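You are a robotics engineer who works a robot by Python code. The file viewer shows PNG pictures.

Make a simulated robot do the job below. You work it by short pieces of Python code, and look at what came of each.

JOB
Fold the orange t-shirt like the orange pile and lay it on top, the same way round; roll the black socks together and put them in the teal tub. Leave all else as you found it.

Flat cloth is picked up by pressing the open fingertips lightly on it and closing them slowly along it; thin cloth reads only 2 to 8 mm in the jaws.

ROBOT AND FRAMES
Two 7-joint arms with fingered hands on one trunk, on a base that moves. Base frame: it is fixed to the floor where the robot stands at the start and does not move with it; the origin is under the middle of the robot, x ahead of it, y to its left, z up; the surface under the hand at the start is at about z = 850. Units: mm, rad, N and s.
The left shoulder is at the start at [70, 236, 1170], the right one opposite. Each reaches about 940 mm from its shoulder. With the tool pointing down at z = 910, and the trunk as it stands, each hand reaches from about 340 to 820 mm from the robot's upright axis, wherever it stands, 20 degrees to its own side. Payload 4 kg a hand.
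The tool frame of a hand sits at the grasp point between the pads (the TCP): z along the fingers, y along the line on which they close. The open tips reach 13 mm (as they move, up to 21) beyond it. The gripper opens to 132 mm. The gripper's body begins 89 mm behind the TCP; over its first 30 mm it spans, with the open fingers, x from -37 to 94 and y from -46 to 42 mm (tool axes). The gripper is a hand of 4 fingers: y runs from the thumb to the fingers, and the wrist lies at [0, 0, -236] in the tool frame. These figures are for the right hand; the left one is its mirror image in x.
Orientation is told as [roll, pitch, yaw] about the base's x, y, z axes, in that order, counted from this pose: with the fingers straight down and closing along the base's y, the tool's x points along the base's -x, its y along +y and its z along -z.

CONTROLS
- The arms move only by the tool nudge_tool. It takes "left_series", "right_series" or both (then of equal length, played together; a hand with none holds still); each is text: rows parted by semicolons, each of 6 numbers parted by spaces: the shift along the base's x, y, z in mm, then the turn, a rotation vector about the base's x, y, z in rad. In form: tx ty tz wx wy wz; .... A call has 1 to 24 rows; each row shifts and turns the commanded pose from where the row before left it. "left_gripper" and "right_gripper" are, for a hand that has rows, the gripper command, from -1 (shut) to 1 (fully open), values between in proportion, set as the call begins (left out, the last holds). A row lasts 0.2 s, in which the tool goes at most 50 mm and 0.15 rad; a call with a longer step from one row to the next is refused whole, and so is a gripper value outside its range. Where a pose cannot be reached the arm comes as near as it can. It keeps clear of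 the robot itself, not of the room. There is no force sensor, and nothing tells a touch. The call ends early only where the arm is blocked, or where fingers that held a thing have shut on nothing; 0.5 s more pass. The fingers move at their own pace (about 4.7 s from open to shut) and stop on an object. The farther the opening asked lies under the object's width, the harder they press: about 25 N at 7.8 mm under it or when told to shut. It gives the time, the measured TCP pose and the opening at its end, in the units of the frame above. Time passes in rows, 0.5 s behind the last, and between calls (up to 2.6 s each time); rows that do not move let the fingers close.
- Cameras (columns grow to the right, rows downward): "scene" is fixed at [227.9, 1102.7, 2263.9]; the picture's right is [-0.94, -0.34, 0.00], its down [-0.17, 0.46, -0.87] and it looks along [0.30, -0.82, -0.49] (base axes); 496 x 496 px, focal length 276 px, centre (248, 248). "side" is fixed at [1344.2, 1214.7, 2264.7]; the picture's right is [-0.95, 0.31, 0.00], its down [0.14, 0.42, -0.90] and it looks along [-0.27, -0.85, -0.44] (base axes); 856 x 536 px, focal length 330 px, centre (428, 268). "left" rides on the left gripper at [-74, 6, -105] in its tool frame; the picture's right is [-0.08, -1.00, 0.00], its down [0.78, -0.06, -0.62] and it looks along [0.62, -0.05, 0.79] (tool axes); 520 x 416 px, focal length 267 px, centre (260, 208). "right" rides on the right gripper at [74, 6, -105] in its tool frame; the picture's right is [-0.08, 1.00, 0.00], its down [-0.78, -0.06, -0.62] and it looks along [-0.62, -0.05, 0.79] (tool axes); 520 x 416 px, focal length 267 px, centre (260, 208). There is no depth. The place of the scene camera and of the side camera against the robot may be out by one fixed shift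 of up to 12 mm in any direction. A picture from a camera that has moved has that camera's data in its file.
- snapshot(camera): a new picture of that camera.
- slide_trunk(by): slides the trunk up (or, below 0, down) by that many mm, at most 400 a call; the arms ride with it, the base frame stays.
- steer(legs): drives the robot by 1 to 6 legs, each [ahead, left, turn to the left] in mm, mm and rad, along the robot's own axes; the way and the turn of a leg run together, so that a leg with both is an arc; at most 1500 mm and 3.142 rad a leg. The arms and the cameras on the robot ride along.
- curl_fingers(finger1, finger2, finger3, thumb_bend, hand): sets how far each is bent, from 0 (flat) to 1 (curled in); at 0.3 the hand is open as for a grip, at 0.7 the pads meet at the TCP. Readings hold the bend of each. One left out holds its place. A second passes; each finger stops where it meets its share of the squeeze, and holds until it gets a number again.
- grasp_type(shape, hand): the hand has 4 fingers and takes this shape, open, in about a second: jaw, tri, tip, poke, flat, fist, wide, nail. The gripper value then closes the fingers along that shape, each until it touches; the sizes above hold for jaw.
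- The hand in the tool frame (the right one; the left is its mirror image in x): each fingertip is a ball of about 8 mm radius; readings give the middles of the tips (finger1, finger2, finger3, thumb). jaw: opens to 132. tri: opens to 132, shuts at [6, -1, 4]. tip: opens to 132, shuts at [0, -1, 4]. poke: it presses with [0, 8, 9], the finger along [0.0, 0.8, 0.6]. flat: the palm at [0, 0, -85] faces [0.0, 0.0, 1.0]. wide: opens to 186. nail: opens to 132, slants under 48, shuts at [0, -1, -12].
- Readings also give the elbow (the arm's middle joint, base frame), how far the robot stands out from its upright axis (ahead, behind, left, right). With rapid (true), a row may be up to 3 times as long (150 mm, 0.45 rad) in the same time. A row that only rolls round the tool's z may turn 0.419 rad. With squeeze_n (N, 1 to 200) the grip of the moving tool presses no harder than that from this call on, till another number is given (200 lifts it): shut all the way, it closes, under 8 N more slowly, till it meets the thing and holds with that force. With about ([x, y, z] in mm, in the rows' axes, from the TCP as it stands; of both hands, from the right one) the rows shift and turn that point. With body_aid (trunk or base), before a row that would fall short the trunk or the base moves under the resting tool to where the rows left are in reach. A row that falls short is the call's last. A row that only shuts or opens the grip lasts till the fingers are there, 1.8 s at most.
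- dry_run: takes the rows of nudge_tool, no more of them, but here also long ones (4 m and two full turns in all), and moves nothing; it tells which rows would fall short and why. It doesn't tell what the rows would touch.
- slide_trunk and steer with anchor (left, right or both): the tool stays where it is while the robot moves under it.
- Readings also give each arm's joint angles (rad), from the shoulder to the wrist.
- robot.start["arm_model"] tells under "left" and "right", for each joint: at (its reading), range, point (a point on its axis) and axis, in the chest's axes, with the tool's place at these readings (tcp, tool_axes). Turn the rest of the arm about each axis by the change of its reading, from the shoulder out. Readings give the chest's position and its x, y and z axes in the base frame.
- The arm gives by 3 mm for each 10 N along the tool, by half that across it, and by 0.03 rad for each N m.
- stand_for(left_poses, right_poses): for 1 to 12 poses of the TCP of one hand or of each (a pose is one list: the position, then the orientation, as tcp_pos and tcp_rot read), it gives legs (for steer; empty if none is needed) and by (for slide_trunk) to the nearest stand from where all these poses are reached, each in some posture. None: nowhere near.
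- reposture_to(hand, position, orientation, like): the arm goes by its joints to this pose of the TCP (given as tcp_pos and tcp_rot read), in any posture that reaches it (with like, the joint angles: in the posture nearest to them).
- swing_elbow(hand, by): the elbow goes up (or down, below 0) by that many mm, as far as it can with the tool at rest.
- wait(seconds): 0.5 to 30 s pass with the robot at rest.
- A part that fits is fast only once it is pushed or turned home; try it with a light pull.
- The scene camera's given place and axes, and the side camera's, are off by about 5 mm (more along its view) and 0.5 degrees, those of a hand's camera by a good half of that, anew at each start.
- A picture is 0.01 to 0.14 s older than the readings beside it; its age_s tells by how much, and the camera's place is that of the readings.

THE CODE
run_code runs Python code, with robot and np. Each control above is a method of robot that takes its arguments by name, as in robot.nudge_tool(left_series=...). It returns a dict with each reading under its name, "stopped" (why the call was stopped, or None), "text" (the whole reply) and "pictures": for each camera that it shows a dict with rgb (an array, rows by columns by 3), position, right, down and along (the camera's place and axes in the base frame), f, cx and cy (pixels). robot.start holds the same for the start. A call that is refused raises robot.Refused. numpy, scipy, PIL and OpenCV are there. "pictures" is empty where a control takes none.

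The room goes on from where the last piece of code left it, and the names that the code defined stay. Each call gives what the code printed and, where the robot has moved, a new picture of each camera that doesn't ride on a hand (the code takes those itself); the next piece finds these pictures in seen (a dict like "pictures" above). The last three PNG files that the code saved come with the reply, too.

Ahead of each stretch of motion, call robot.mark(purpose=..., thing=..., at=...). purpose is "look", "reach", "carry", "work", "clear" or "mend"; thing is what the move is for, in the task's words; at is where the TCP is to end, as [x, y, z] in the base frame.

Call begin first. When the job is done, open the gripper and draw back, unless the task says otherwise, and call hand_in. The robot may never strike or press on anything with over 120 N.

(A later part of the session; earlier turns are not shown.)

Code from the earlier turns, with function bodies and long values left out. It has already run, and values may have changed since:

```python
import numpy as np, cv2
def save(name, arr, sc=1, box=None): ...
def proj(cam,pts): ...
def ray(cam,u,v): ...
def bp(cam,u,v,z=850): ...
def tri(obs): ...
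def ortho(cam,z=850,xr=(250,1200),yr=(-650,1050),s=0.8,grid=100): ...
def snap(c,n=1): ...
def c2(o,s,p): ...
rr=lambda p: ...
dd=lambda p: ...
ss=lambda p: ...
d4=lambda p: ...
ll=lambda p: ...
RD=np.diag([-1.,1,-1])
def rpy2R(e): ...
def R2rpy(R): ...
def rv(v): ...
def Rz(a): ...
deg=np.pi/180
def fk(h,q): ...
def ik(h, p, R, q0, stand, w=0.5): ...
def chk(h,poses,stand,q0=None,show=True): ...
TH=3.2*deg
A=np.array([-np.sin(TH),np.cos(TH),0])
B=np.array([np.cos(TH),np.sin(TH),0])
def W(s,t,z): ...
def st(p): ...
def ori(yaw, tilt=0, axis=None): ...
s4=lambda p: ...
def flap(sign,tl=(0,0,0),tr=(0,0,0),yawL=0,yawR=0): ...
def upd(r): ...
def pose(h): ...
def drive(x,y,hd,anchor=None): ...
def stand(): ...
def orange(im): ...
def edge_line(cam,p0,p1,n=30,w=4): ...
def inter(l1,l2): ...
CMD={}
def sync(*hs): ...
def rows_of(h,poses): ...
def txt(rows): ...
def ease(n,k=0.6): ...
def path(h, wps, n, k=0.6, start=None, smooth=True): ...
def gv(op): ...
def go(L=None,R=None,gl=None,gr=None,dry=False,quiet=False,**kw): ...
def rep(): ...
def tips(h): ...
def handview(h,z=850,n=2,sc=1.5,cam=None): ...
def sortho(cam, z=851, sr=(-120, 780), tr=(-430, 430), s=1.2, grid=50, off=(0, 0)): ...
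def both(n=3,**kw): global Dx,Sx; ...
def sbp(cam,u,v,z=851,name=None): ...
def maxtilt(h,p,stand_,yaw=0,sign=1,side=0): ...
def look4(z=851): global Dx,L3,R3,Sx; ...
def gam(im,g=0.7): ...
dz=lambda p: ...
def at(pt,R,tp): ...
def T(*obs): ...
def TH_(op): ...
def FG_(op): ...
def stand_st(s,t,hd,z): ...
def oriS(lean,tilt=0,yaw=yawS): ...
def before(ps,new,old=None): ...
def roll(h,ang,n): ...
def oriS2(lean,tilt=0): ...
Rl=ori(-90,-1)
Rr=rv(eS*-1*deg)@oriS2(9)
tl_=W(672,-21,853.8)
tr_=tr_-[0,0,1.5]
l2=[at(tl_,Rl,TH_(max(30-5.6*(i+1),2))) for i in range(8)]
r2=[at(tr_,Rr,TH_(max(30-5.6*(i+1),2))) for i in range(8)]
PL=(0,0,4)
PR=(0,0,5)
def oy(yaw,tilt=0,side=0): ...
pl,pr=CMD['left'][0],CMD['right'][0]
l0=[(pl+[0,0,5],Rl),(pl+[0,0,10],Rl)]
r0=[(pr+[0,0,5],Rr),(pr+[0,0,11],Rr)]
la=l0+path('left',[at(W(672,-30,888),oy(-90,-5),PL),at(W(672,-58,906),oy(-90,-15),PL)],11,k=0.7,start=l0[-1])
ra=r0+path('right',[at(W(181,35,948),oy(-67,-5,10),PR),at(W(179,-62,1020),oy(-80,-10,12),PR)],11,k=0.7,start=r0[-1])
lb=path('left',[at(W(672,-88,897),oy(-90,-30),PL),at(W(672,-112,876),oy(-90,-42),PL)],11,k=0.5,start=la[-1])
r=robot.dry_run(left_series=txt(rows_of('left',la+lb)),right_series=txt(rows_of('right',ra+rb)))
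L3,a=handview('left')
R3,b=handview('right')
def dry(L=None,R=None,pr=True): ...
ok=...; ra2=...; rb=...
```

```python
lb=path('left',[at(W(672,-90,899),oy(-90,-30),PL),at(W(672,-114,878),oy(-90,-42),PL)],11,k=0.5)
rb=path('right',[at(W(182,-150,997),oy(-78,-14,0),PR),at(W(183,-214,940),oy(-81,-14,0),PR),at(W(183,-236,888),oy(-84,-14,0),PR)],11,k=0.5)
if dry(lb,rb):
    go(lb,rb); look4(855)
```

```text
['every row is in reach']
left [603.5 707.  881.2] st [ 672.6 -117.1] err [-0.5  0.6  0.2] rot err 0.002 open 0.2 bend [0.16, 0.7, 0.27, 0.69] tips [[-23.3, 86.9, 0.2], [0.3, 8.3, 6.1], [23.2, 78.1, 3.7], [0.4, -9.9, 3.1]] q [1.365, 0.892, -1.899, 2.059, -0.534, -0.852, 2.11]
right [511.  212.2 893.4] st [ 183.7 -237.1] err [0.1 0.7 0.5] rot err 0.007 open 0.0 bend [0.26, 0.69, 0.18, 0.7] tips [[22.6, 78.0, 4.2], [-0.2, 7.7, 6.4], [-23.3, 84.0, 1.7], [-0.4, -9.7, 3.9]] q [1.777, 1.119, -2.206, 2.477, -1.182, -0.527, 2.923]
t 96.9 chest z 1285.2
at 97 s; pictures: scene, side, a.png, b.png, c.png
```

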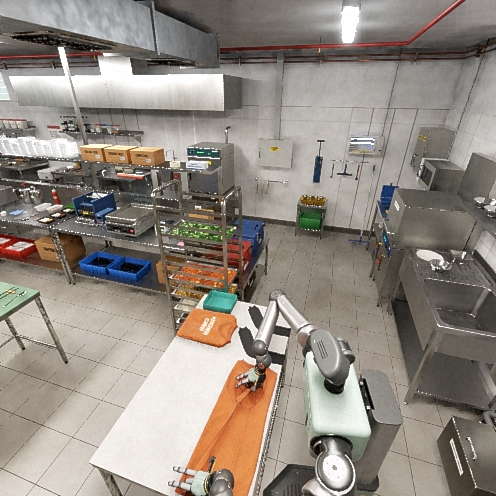

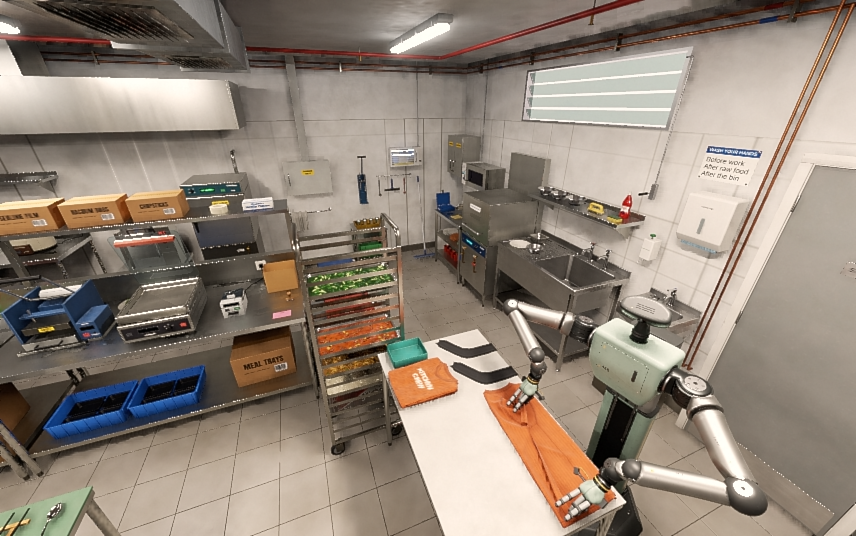

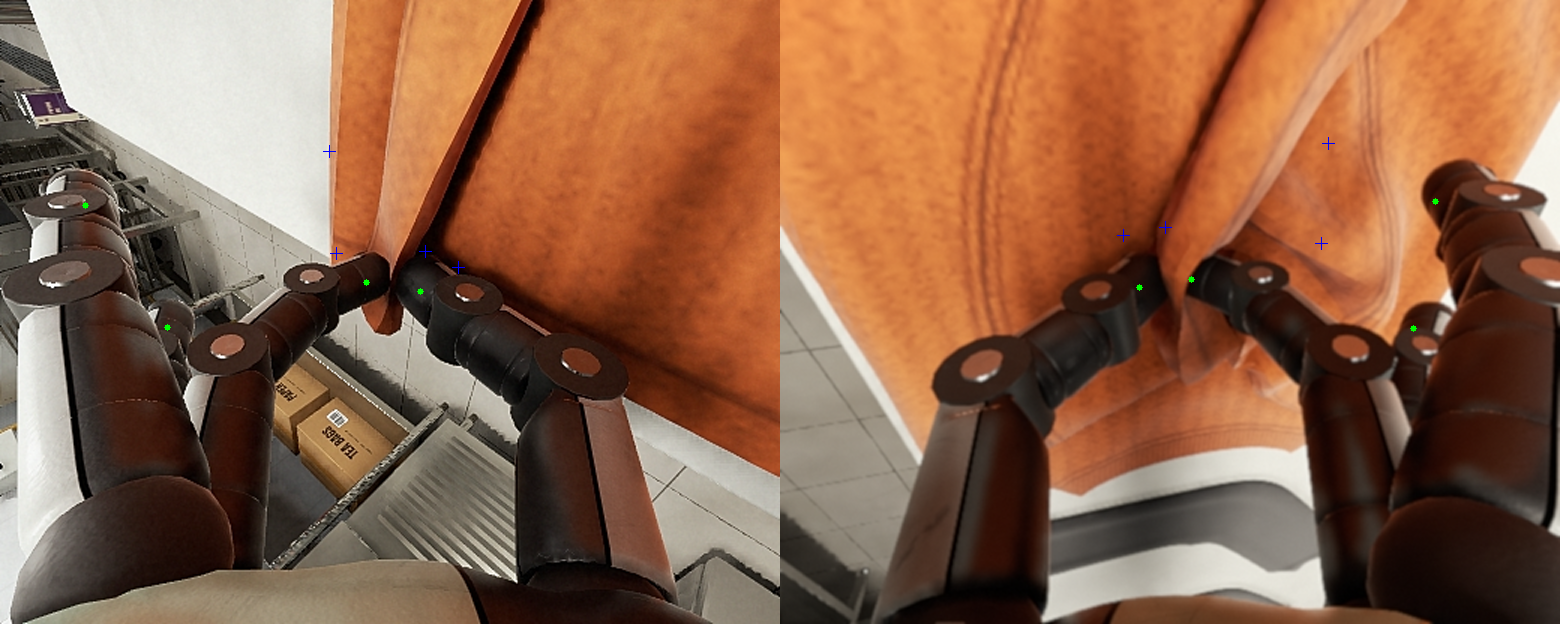

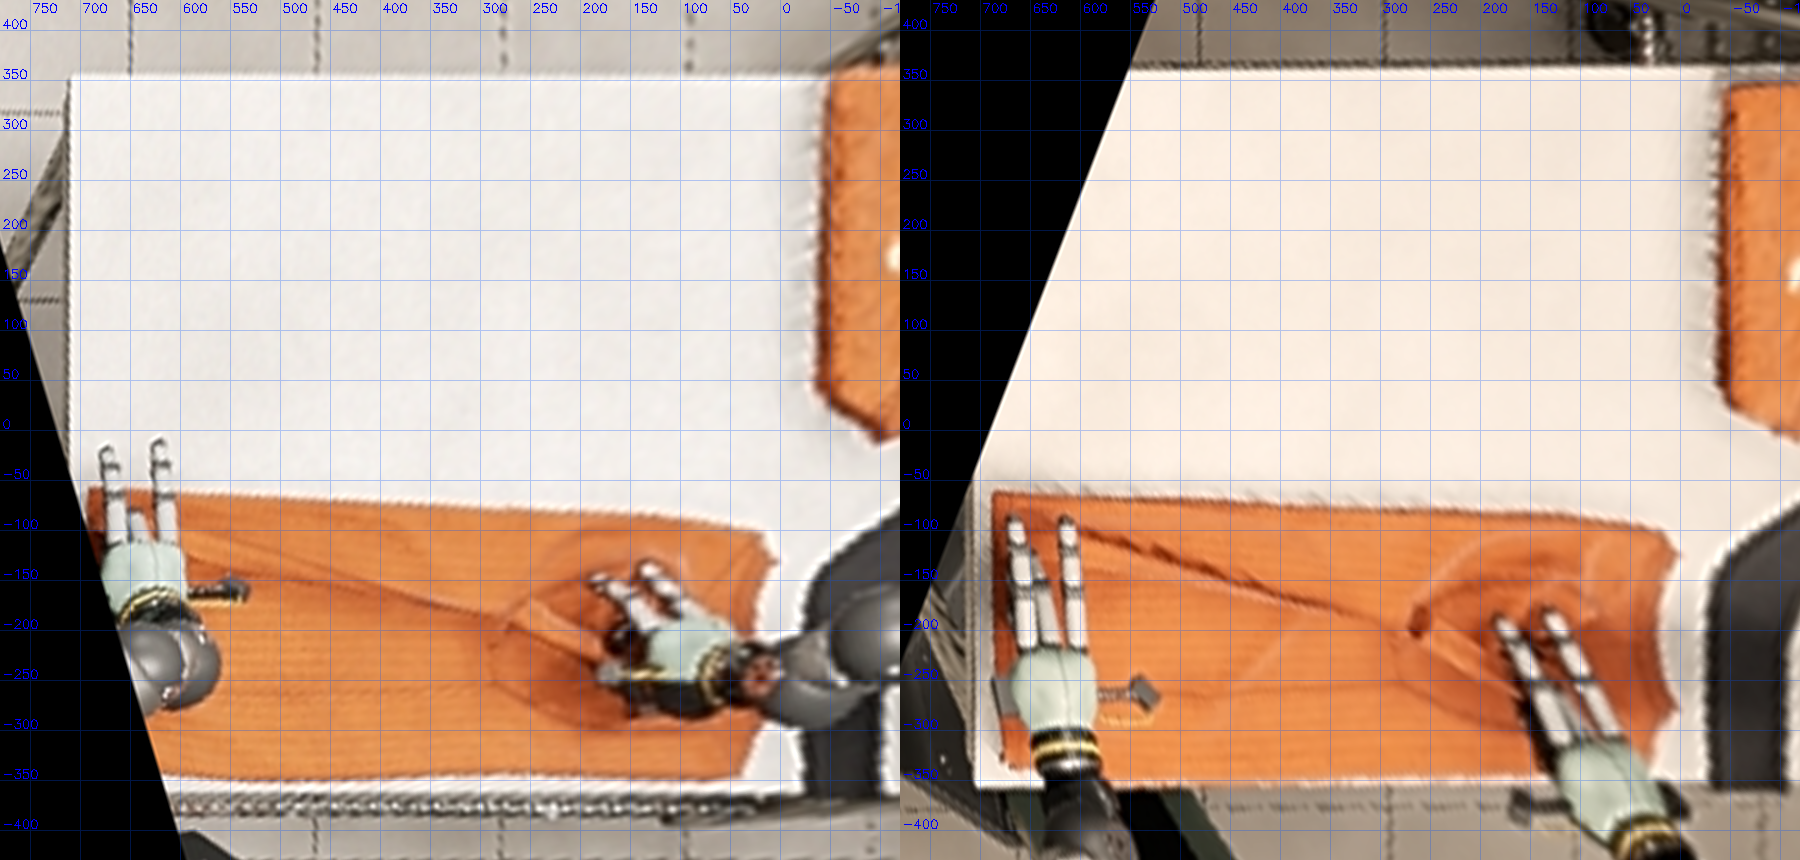

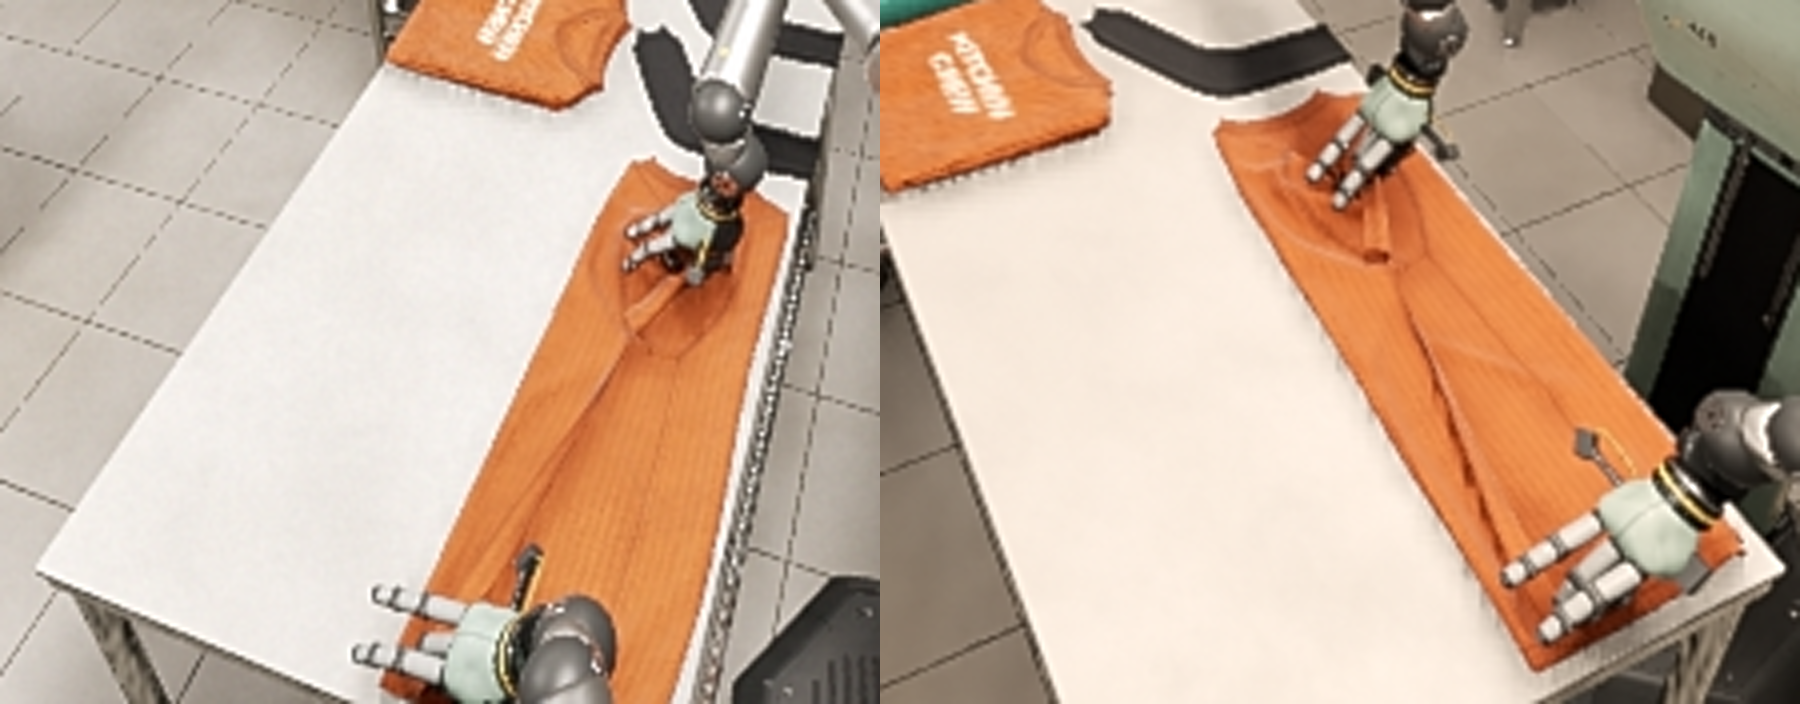

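```python
Sx=snap('scene',8); Dx=snap('side',8); R3=snap('right',4)
save('a.png',np.hstack([cv2.resize(Sx['rgb'][350:430,205:290],None,fx=9,fy=9,interpolation=cv2.INTER_CUBIC),cv2.resize(Dx['rgb'][372:452,475:560],None,fx=9,fy=9,interpolation=cv2.INTER_CUBIC)]))
save('b.png',R3['rgb'],3)
```

```text
at 97 s; pictures: a.png, b.png
```

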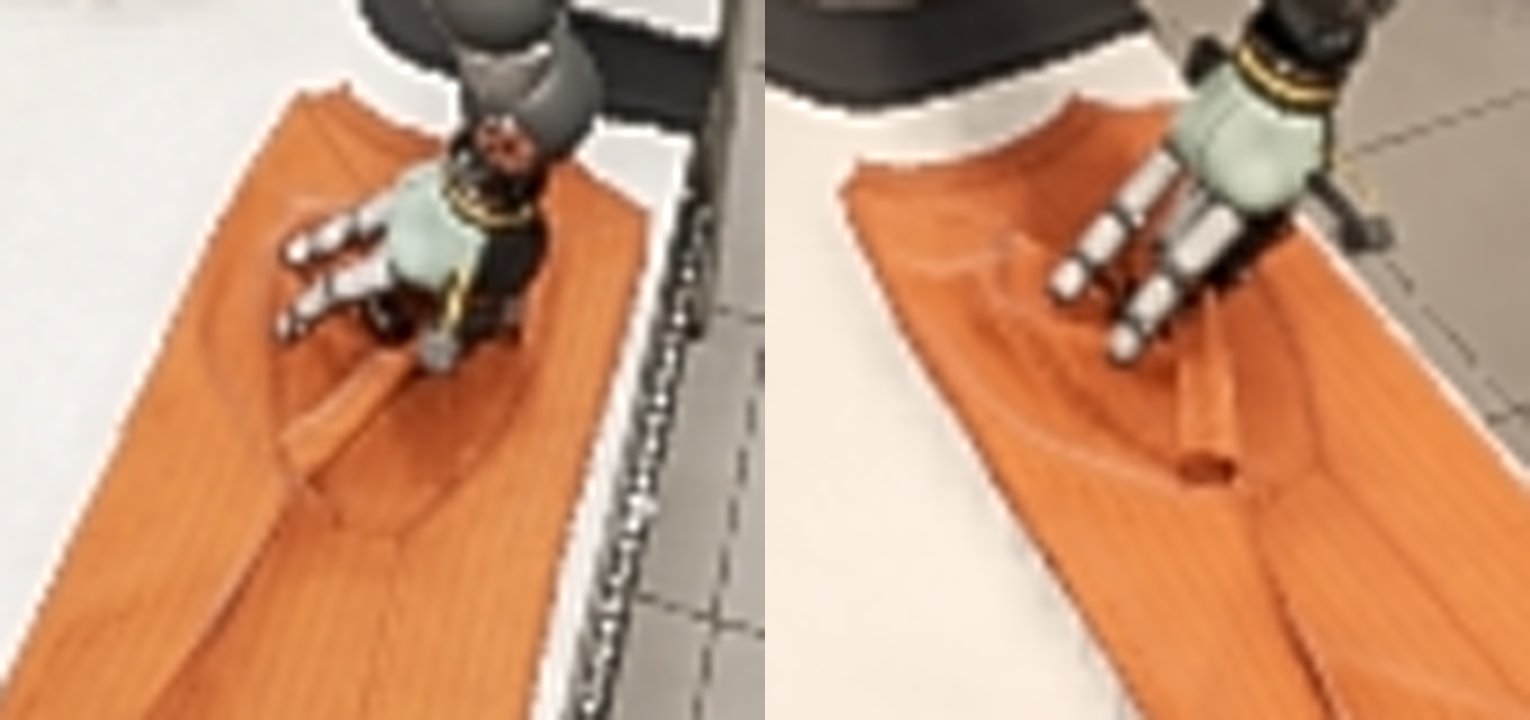

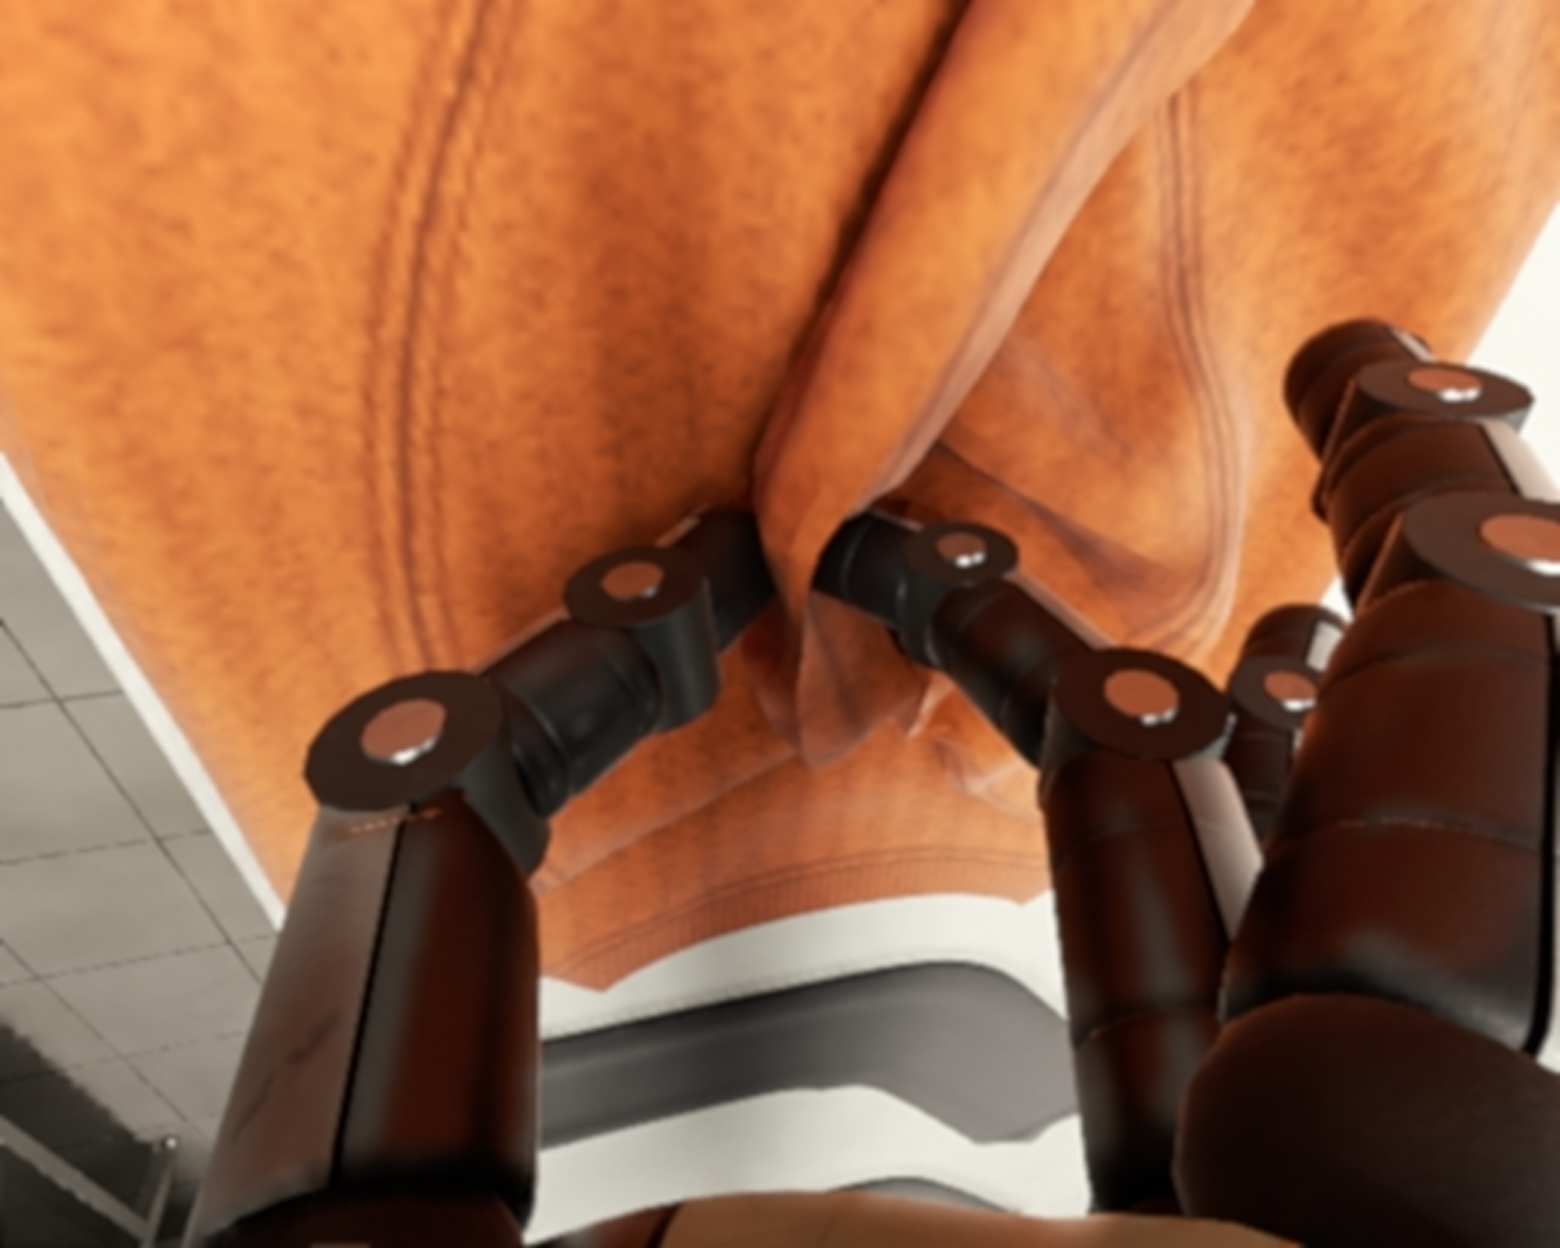

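```python
l1=path('left',[at(W(672,-117,878),oy(-90,-34),PL)],3)
l1+=path('left',[at(W(672,-98,874),oy(-90,-14),FG_(30)),at(W(672,-112,865),oy(-90,-5),FG_(30)),at(W(672,-148,864),oy(-90,-1),FG_(30))],9,start=l1[-1])
l1+=path('left',[(W(668,-170,935),oy(-90,0))],4,start=l1[-1])
r1=path('right',[at(W(184,-240,880),oy(-84,-10),PR)],3)
r1+=path('right',[at(W(184,-222,872),oy(-84,-4),FG_(30)),at(W(186,-262,870),oy(-84,0),FG_(30))],9,start=r1[-1])
r1+=path('right',[(W(186,-275,935),oy(-80,2))],4,start=r1[-1])
if dry(l1,r1):
    robot.mark(purpose='clear',thing='orange t-shirt (far flap)',at=[float(v) for v in W(186,-275,935)])
    go(l1,r1,30,30); look4(855)
```

```text
['every row is in reach']
left [550.8 700.2 936.1] st [ 668.7 -170.1] err [-0.2  0.7  1.1] rot err 0.003 open 30.3 bend [0.0, 0.61, 0.02, 0.61] tips [[-22.6, 103.4, -12.1], [-0.4, 22.0, 5.6], [23.9, 101.3, -10.5], [0.2, -25.0, 3.2]] q [1.794, 0.581, -1.997, 1.801, -1.236, 0.11, 2.576]
right [473.4 213.1 935.7] st [ 186.7 -274.6] err [0.4 0.7 0.7] rot err 0.002 open 29.9 bend [0.0, 0.61, 0.01, 0.61] tips [[23.3, 103.0, -12.4], [0.2, 23.1, 4.9], [-24.0, 102.1, -12.5], [-0.3, -24.6, 4.0]] q [1.885, 1.124, -2.091, 2.478, -1.323, -0.068, 2.896]
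t 100.6 chest z 1284.7
at 101 s; pictures: scene, side, a.png, b.png, c.png
```

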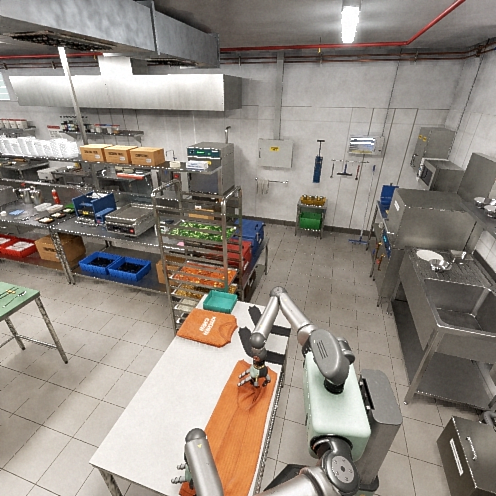

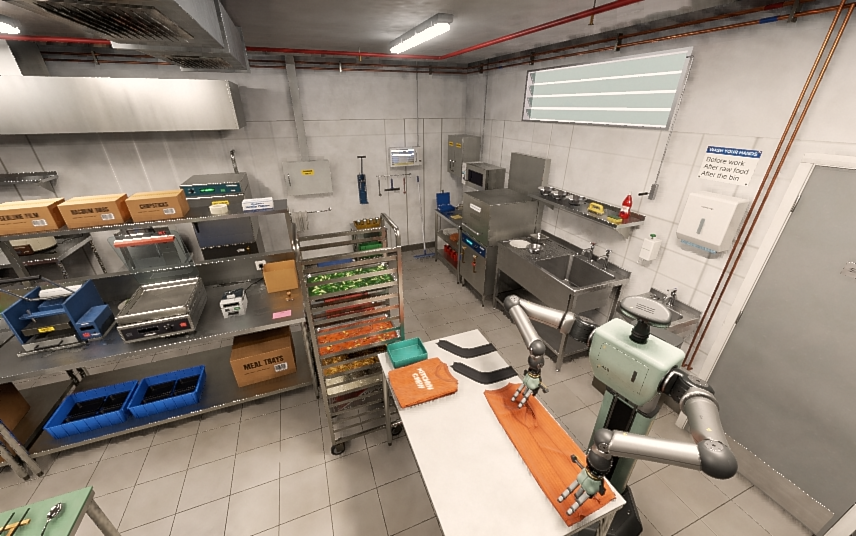

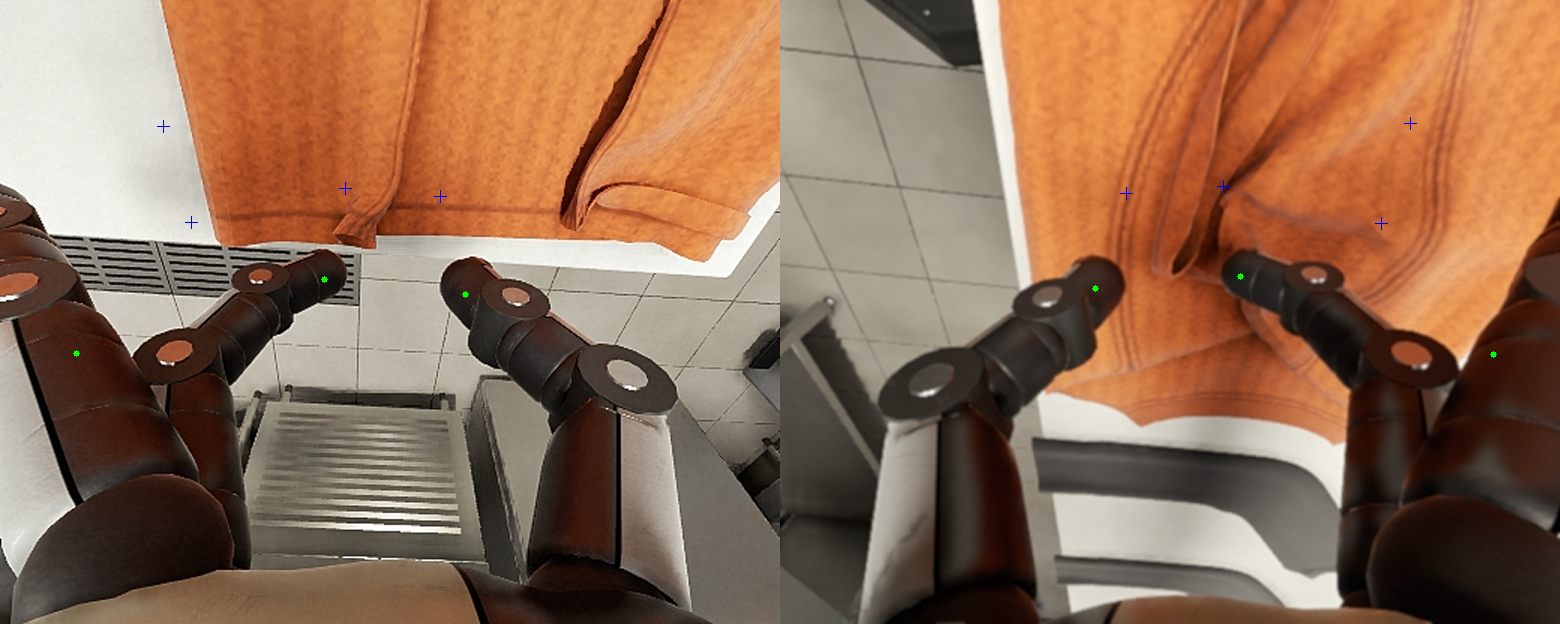

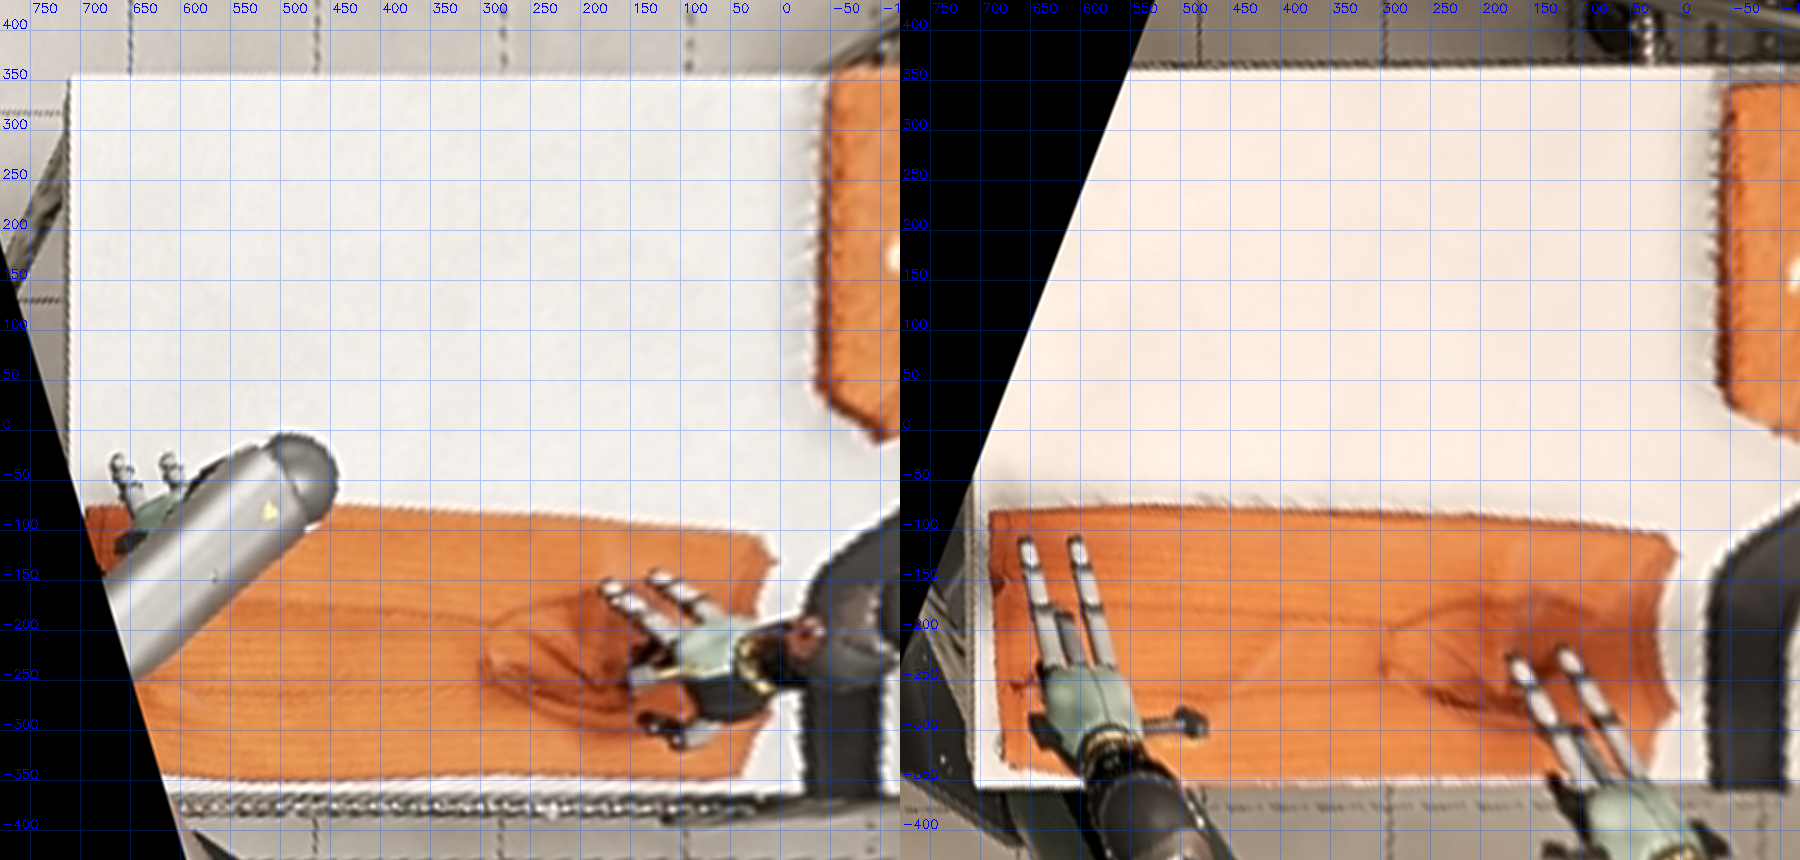

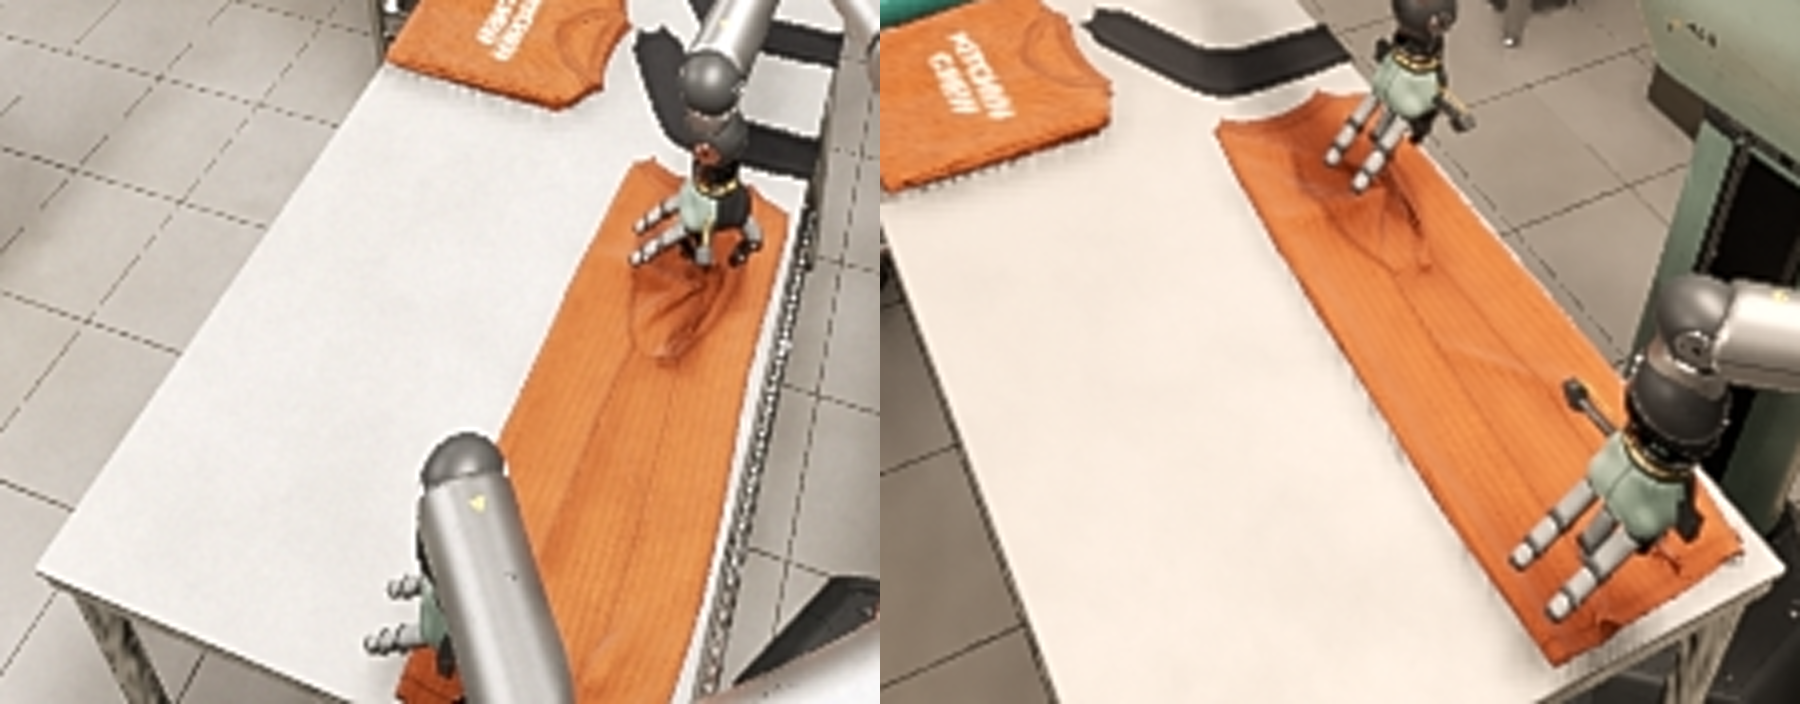

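```python
def two_pt(th,fg):
    # hand pose with thumb and finger tips at the two points, fingers down; returns pose and opening
    th=np.array(th,float); fg=np.array(fg,float); d=fg-th; op=np.linalg.norm(d)-17.2
    y=d/np.linalg.norm(d); x=np.cross(y,[0,0,-1.]); x/=np.linalg.norm(x); z=np.cross(x,y)
    R=np.stack([x,y,z],1)@rv([-np.arctan2(1.3,op+17.2),0,0])
    return at(th,R,TH_(op)),op
th=W(48,-212,856.5)
p0,op0=two_pt(th,W(82,-142,858.5)); print(op0, p0[0]+p0[1]@np.array(FG_(op0))-W(82,-142,858.5))
r1=path('right',[(p0[0]+[0,0,35]+15*A,p0[1]),p0],9)
r2=[two_pt(th,W(82,-142+46*u,858.5))[0] for u in np.arange(1,9)/8]; op1=two_pt(th,W(82,-96,858.5))[1]
if dry(None,r1+r2):
    robot.mark(purpose='work',thing='orange t-shirt (smooth the far shoulder out to its line)',at=[float(v) for v in r2[-1][0]])
    go(None,r1,None,op0); print(tips('right')[[1,3]])
    R3,b=handview('right'); save('a.png',b)
```

```text
60.64600182411428 [-0.  -0.   0.5]
['every row is in reach']
left [550.5 699.7 936.4] st [ 668.3 -170.5] err [-0.5  0.2  1.4] rot err 0.003 open 30.3 bend [0.0, 0.61, 0.02, 0.61] tips [[-22.6, 103.4, -12.1], [-0.4, 22.0, 5.6], [23.9, 101.3, -10.5], [0.2, -25.0, 3.2]] q [1.796, 0.581, -1.995, 1.801, -1.237, 0.11, 2.576]
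right [578.7  97.7 863.3] st [  65.6 -175.9] err [0.4 0.3 1.1] rot err 0.007 open 60.4 bend [0.0, 0.52, 0.01, 0.52] tips [[23.3, 103.0, -12.4], [0.1, 37.7, 4.9], [-24.0, 102.1, -12.5], [0.2, -40.2, 3.2]] q [1.756, 1.361, -2.15, 2.032, -1.157, -0.15, 1.941]
t 103.6 chest z 1283.7
[[611.7 116.2 859.8]
 [543.6  78.4 858.6]]
at 104 s; pictures: scene, side, a.png
```

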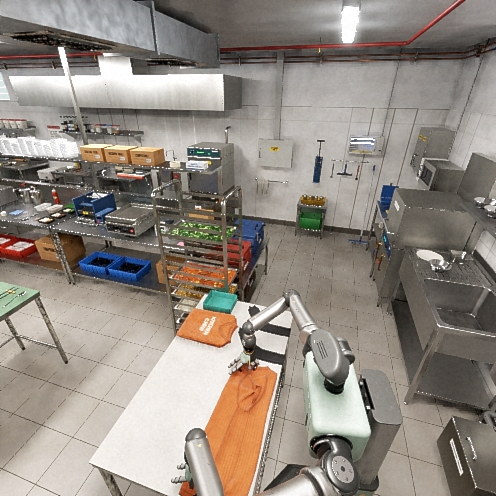

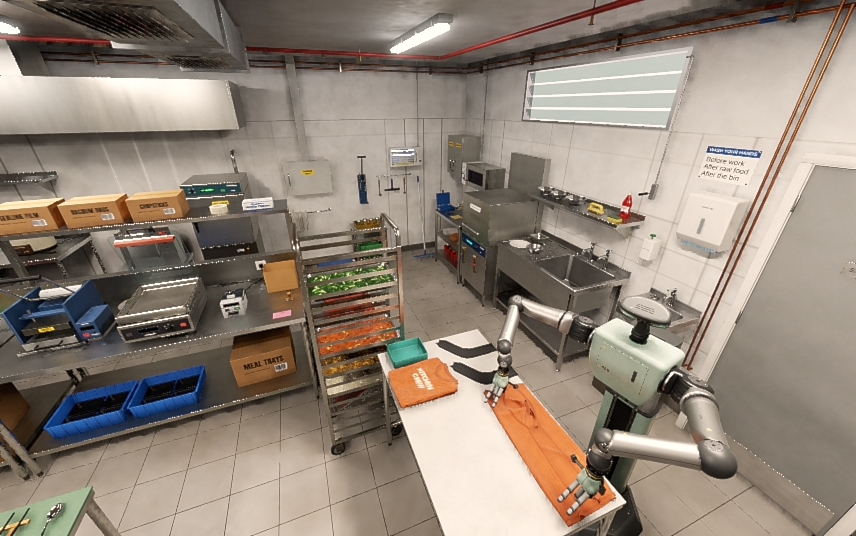

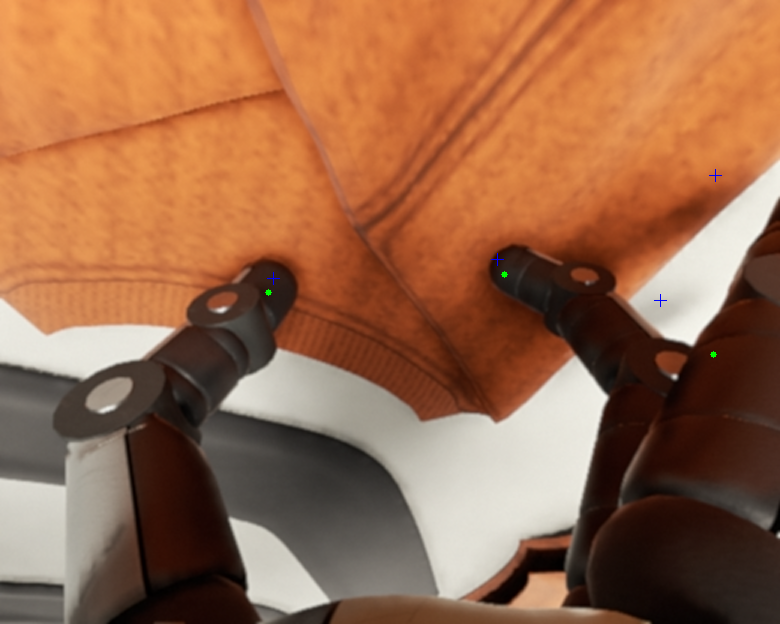

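```python
th=W(48,-212,855)
r2=[two_pt(th,W(82,-142+46*u,857.5))[0] for u in np.arange(1,9)/8]
go(None,r2,None,op1)
R3,b=handview('right'); both(z=855,tr=(-430,100)); save('c.png',b)
```

```text
left [550.4 700.2 935.9] st [ 668.8 -170.5] err [-0.6  0.7  0.9] rot err 0.003 open 30.3 bend [0.0, 0.61, 0.02, 0.61] tips [[-22.6, 103.4, -12.1], [-0.4, 22.0, 5.6], [23.9, 101.3, -10.5], [0.2, -25.0, 3.2]] q [1.794, 0.581, -1.995, 1.799, -1.237, 0.11, 2.576]
right [603.2 101.  863.5] st [  67.5 -151.3] err [1.9 2.4 2.6] rot err 0.010 open 92.5 bend [0.15, 0.44, 0.14, 0.44] tips [[21.6, 89.9, -1.9], [-0.3, 50.0, 7.0], [-23.0, 89.2, -2.1], [0.0, -48.9, 5.3]] q [1.735, 1.304, -2.122, 1.953, -1.152, -0.115, 2.087]
t 105.6 chest z 1283.6
at 106 s; pictures: scene, side, a.png, b.png, c.png
```

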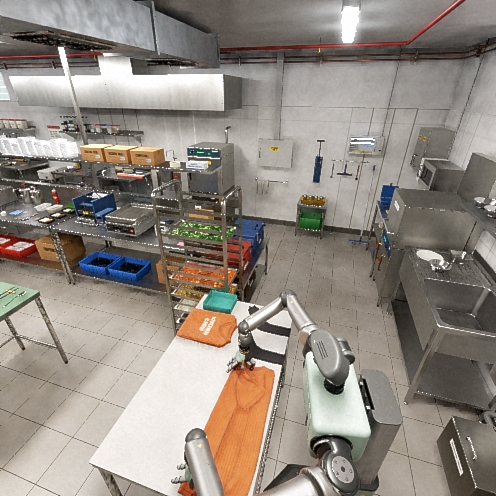

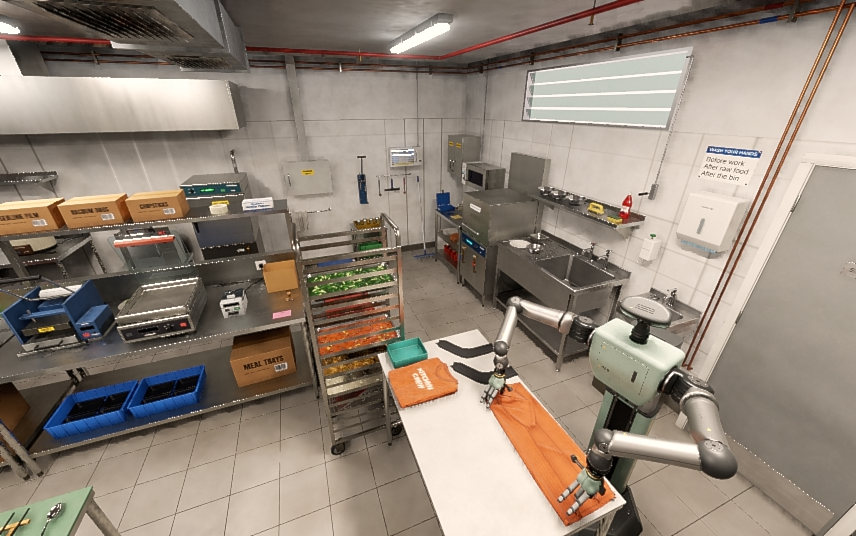

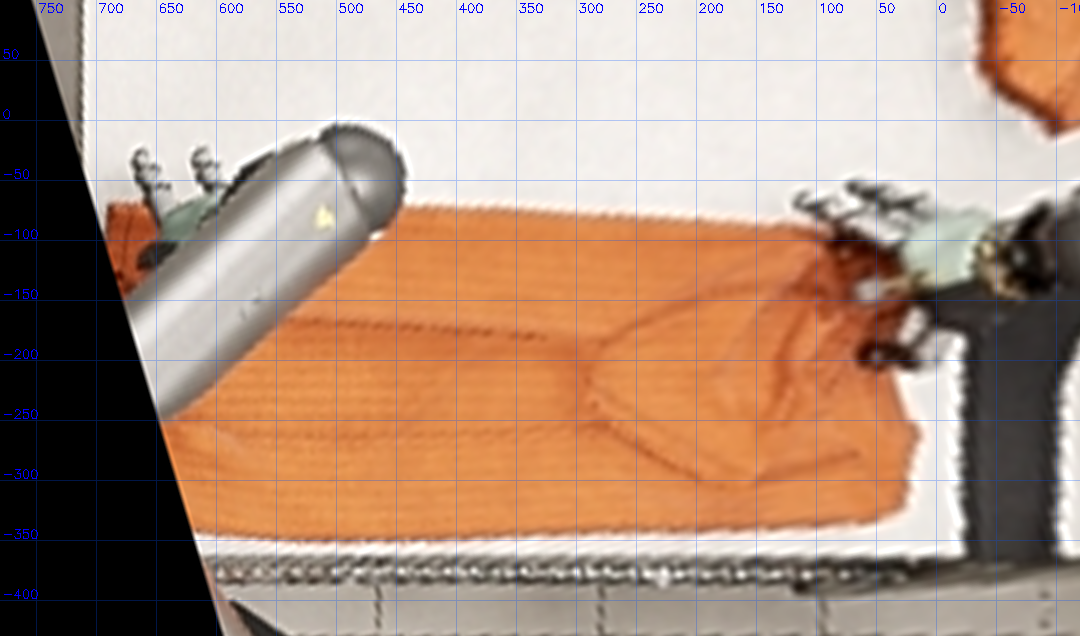

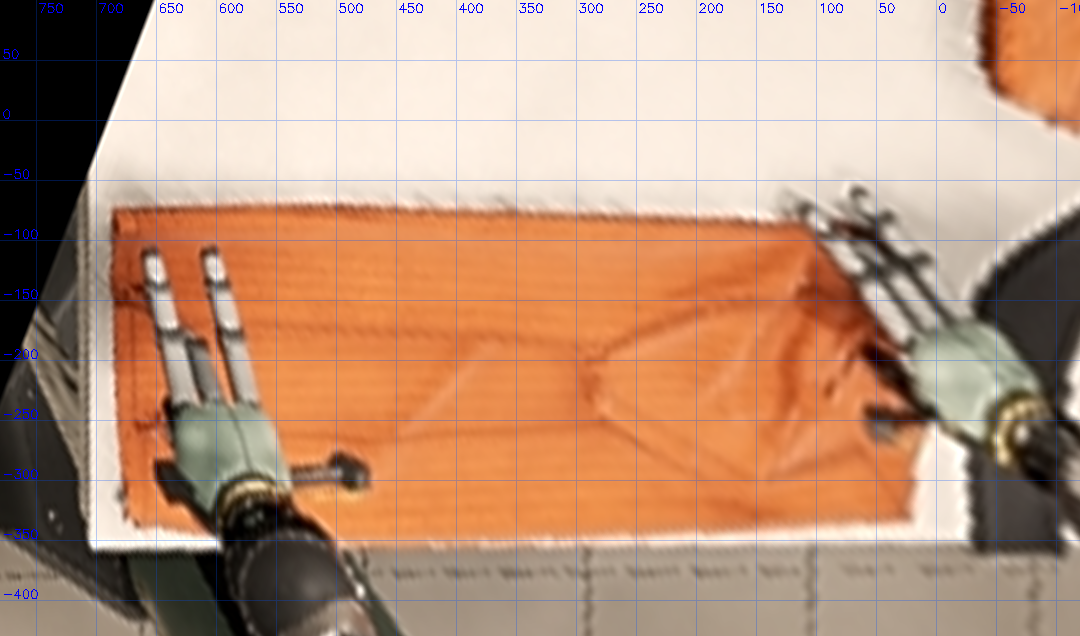

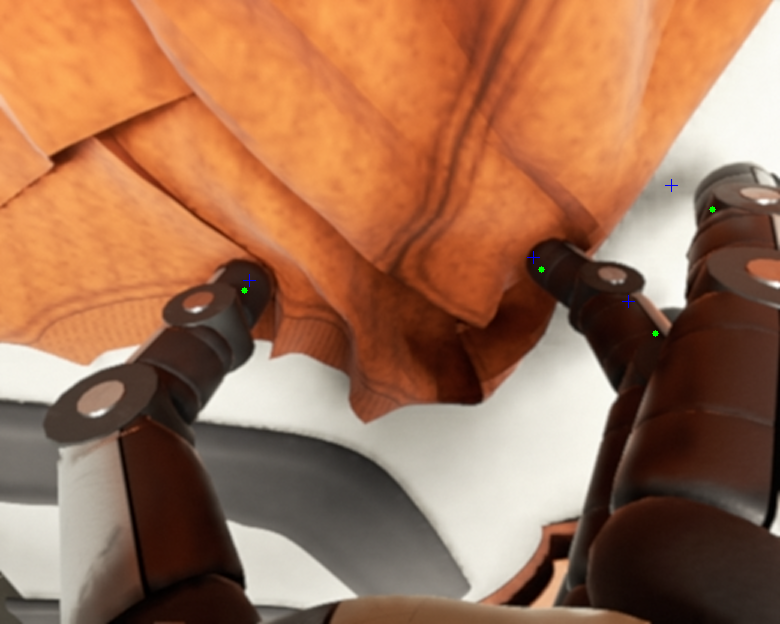

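```python
p,R=CMD['right']
r2=[(p-2*B+[0,0,0.7],R),(p-4*B+[0,0,1.2],R),(p-6*B+[0,0,1.6],R),(p-7*B+[0,0,2],R),(p-7*B+[0,0,4],R),(p-7*B+[0,0,12],R),(p-7*B+5*A+[0,0,35],R),(p-10*B+15*A+[0,0,65],R),(p-15*B+25*A+[0,0,85],R)]
robot.mark(purpose='mend',thing='orange t-shirt (draw the collar pleat out and lift off)',at=[float(v) for v in r2[-1][0]])
go(None,r2)
R3,b=handview('right'); both(z=855,tr=(-430,100)); save('c.png',R3['rgb'],2.5)
```

```text
left [550.7 699.7 936. ] st [ 668.2 -170.3] err [-0.3  0.2  1. ] rot err 0.004 open 30.3 bend [0.0, 0.61, 0.02, 0.61] tips [[-22.6, 103.4, -12.1], [-0.4, 22.0, 5.6], [23.9, 101.3, -10.5], [0.2, -25.0, 3.2]] q [1.796, 0.581, -1.995, 1.801, -1.237, 0.11, 2.576]
right [585.  123.9 946.1] st [  91.4 -168.2] err [0.  1.2 0.2] rot err 0.007 open 104.0 bend [0.01, 0.39, 0.01, 0.39] tips [[23.6, 101.4, -12.3], [-0.4, 60.1, 6.0], [-23.1, 101.3, -13.1], [0.5, -60.5, 5.2]] q [1.868, 1.333, -1.99, 2.124, -1.4, -0.026, 2.25]
t 108.7 chest z 1283.4
at 109 s; pictures: scene, side, a.png, b.png, c.png
```

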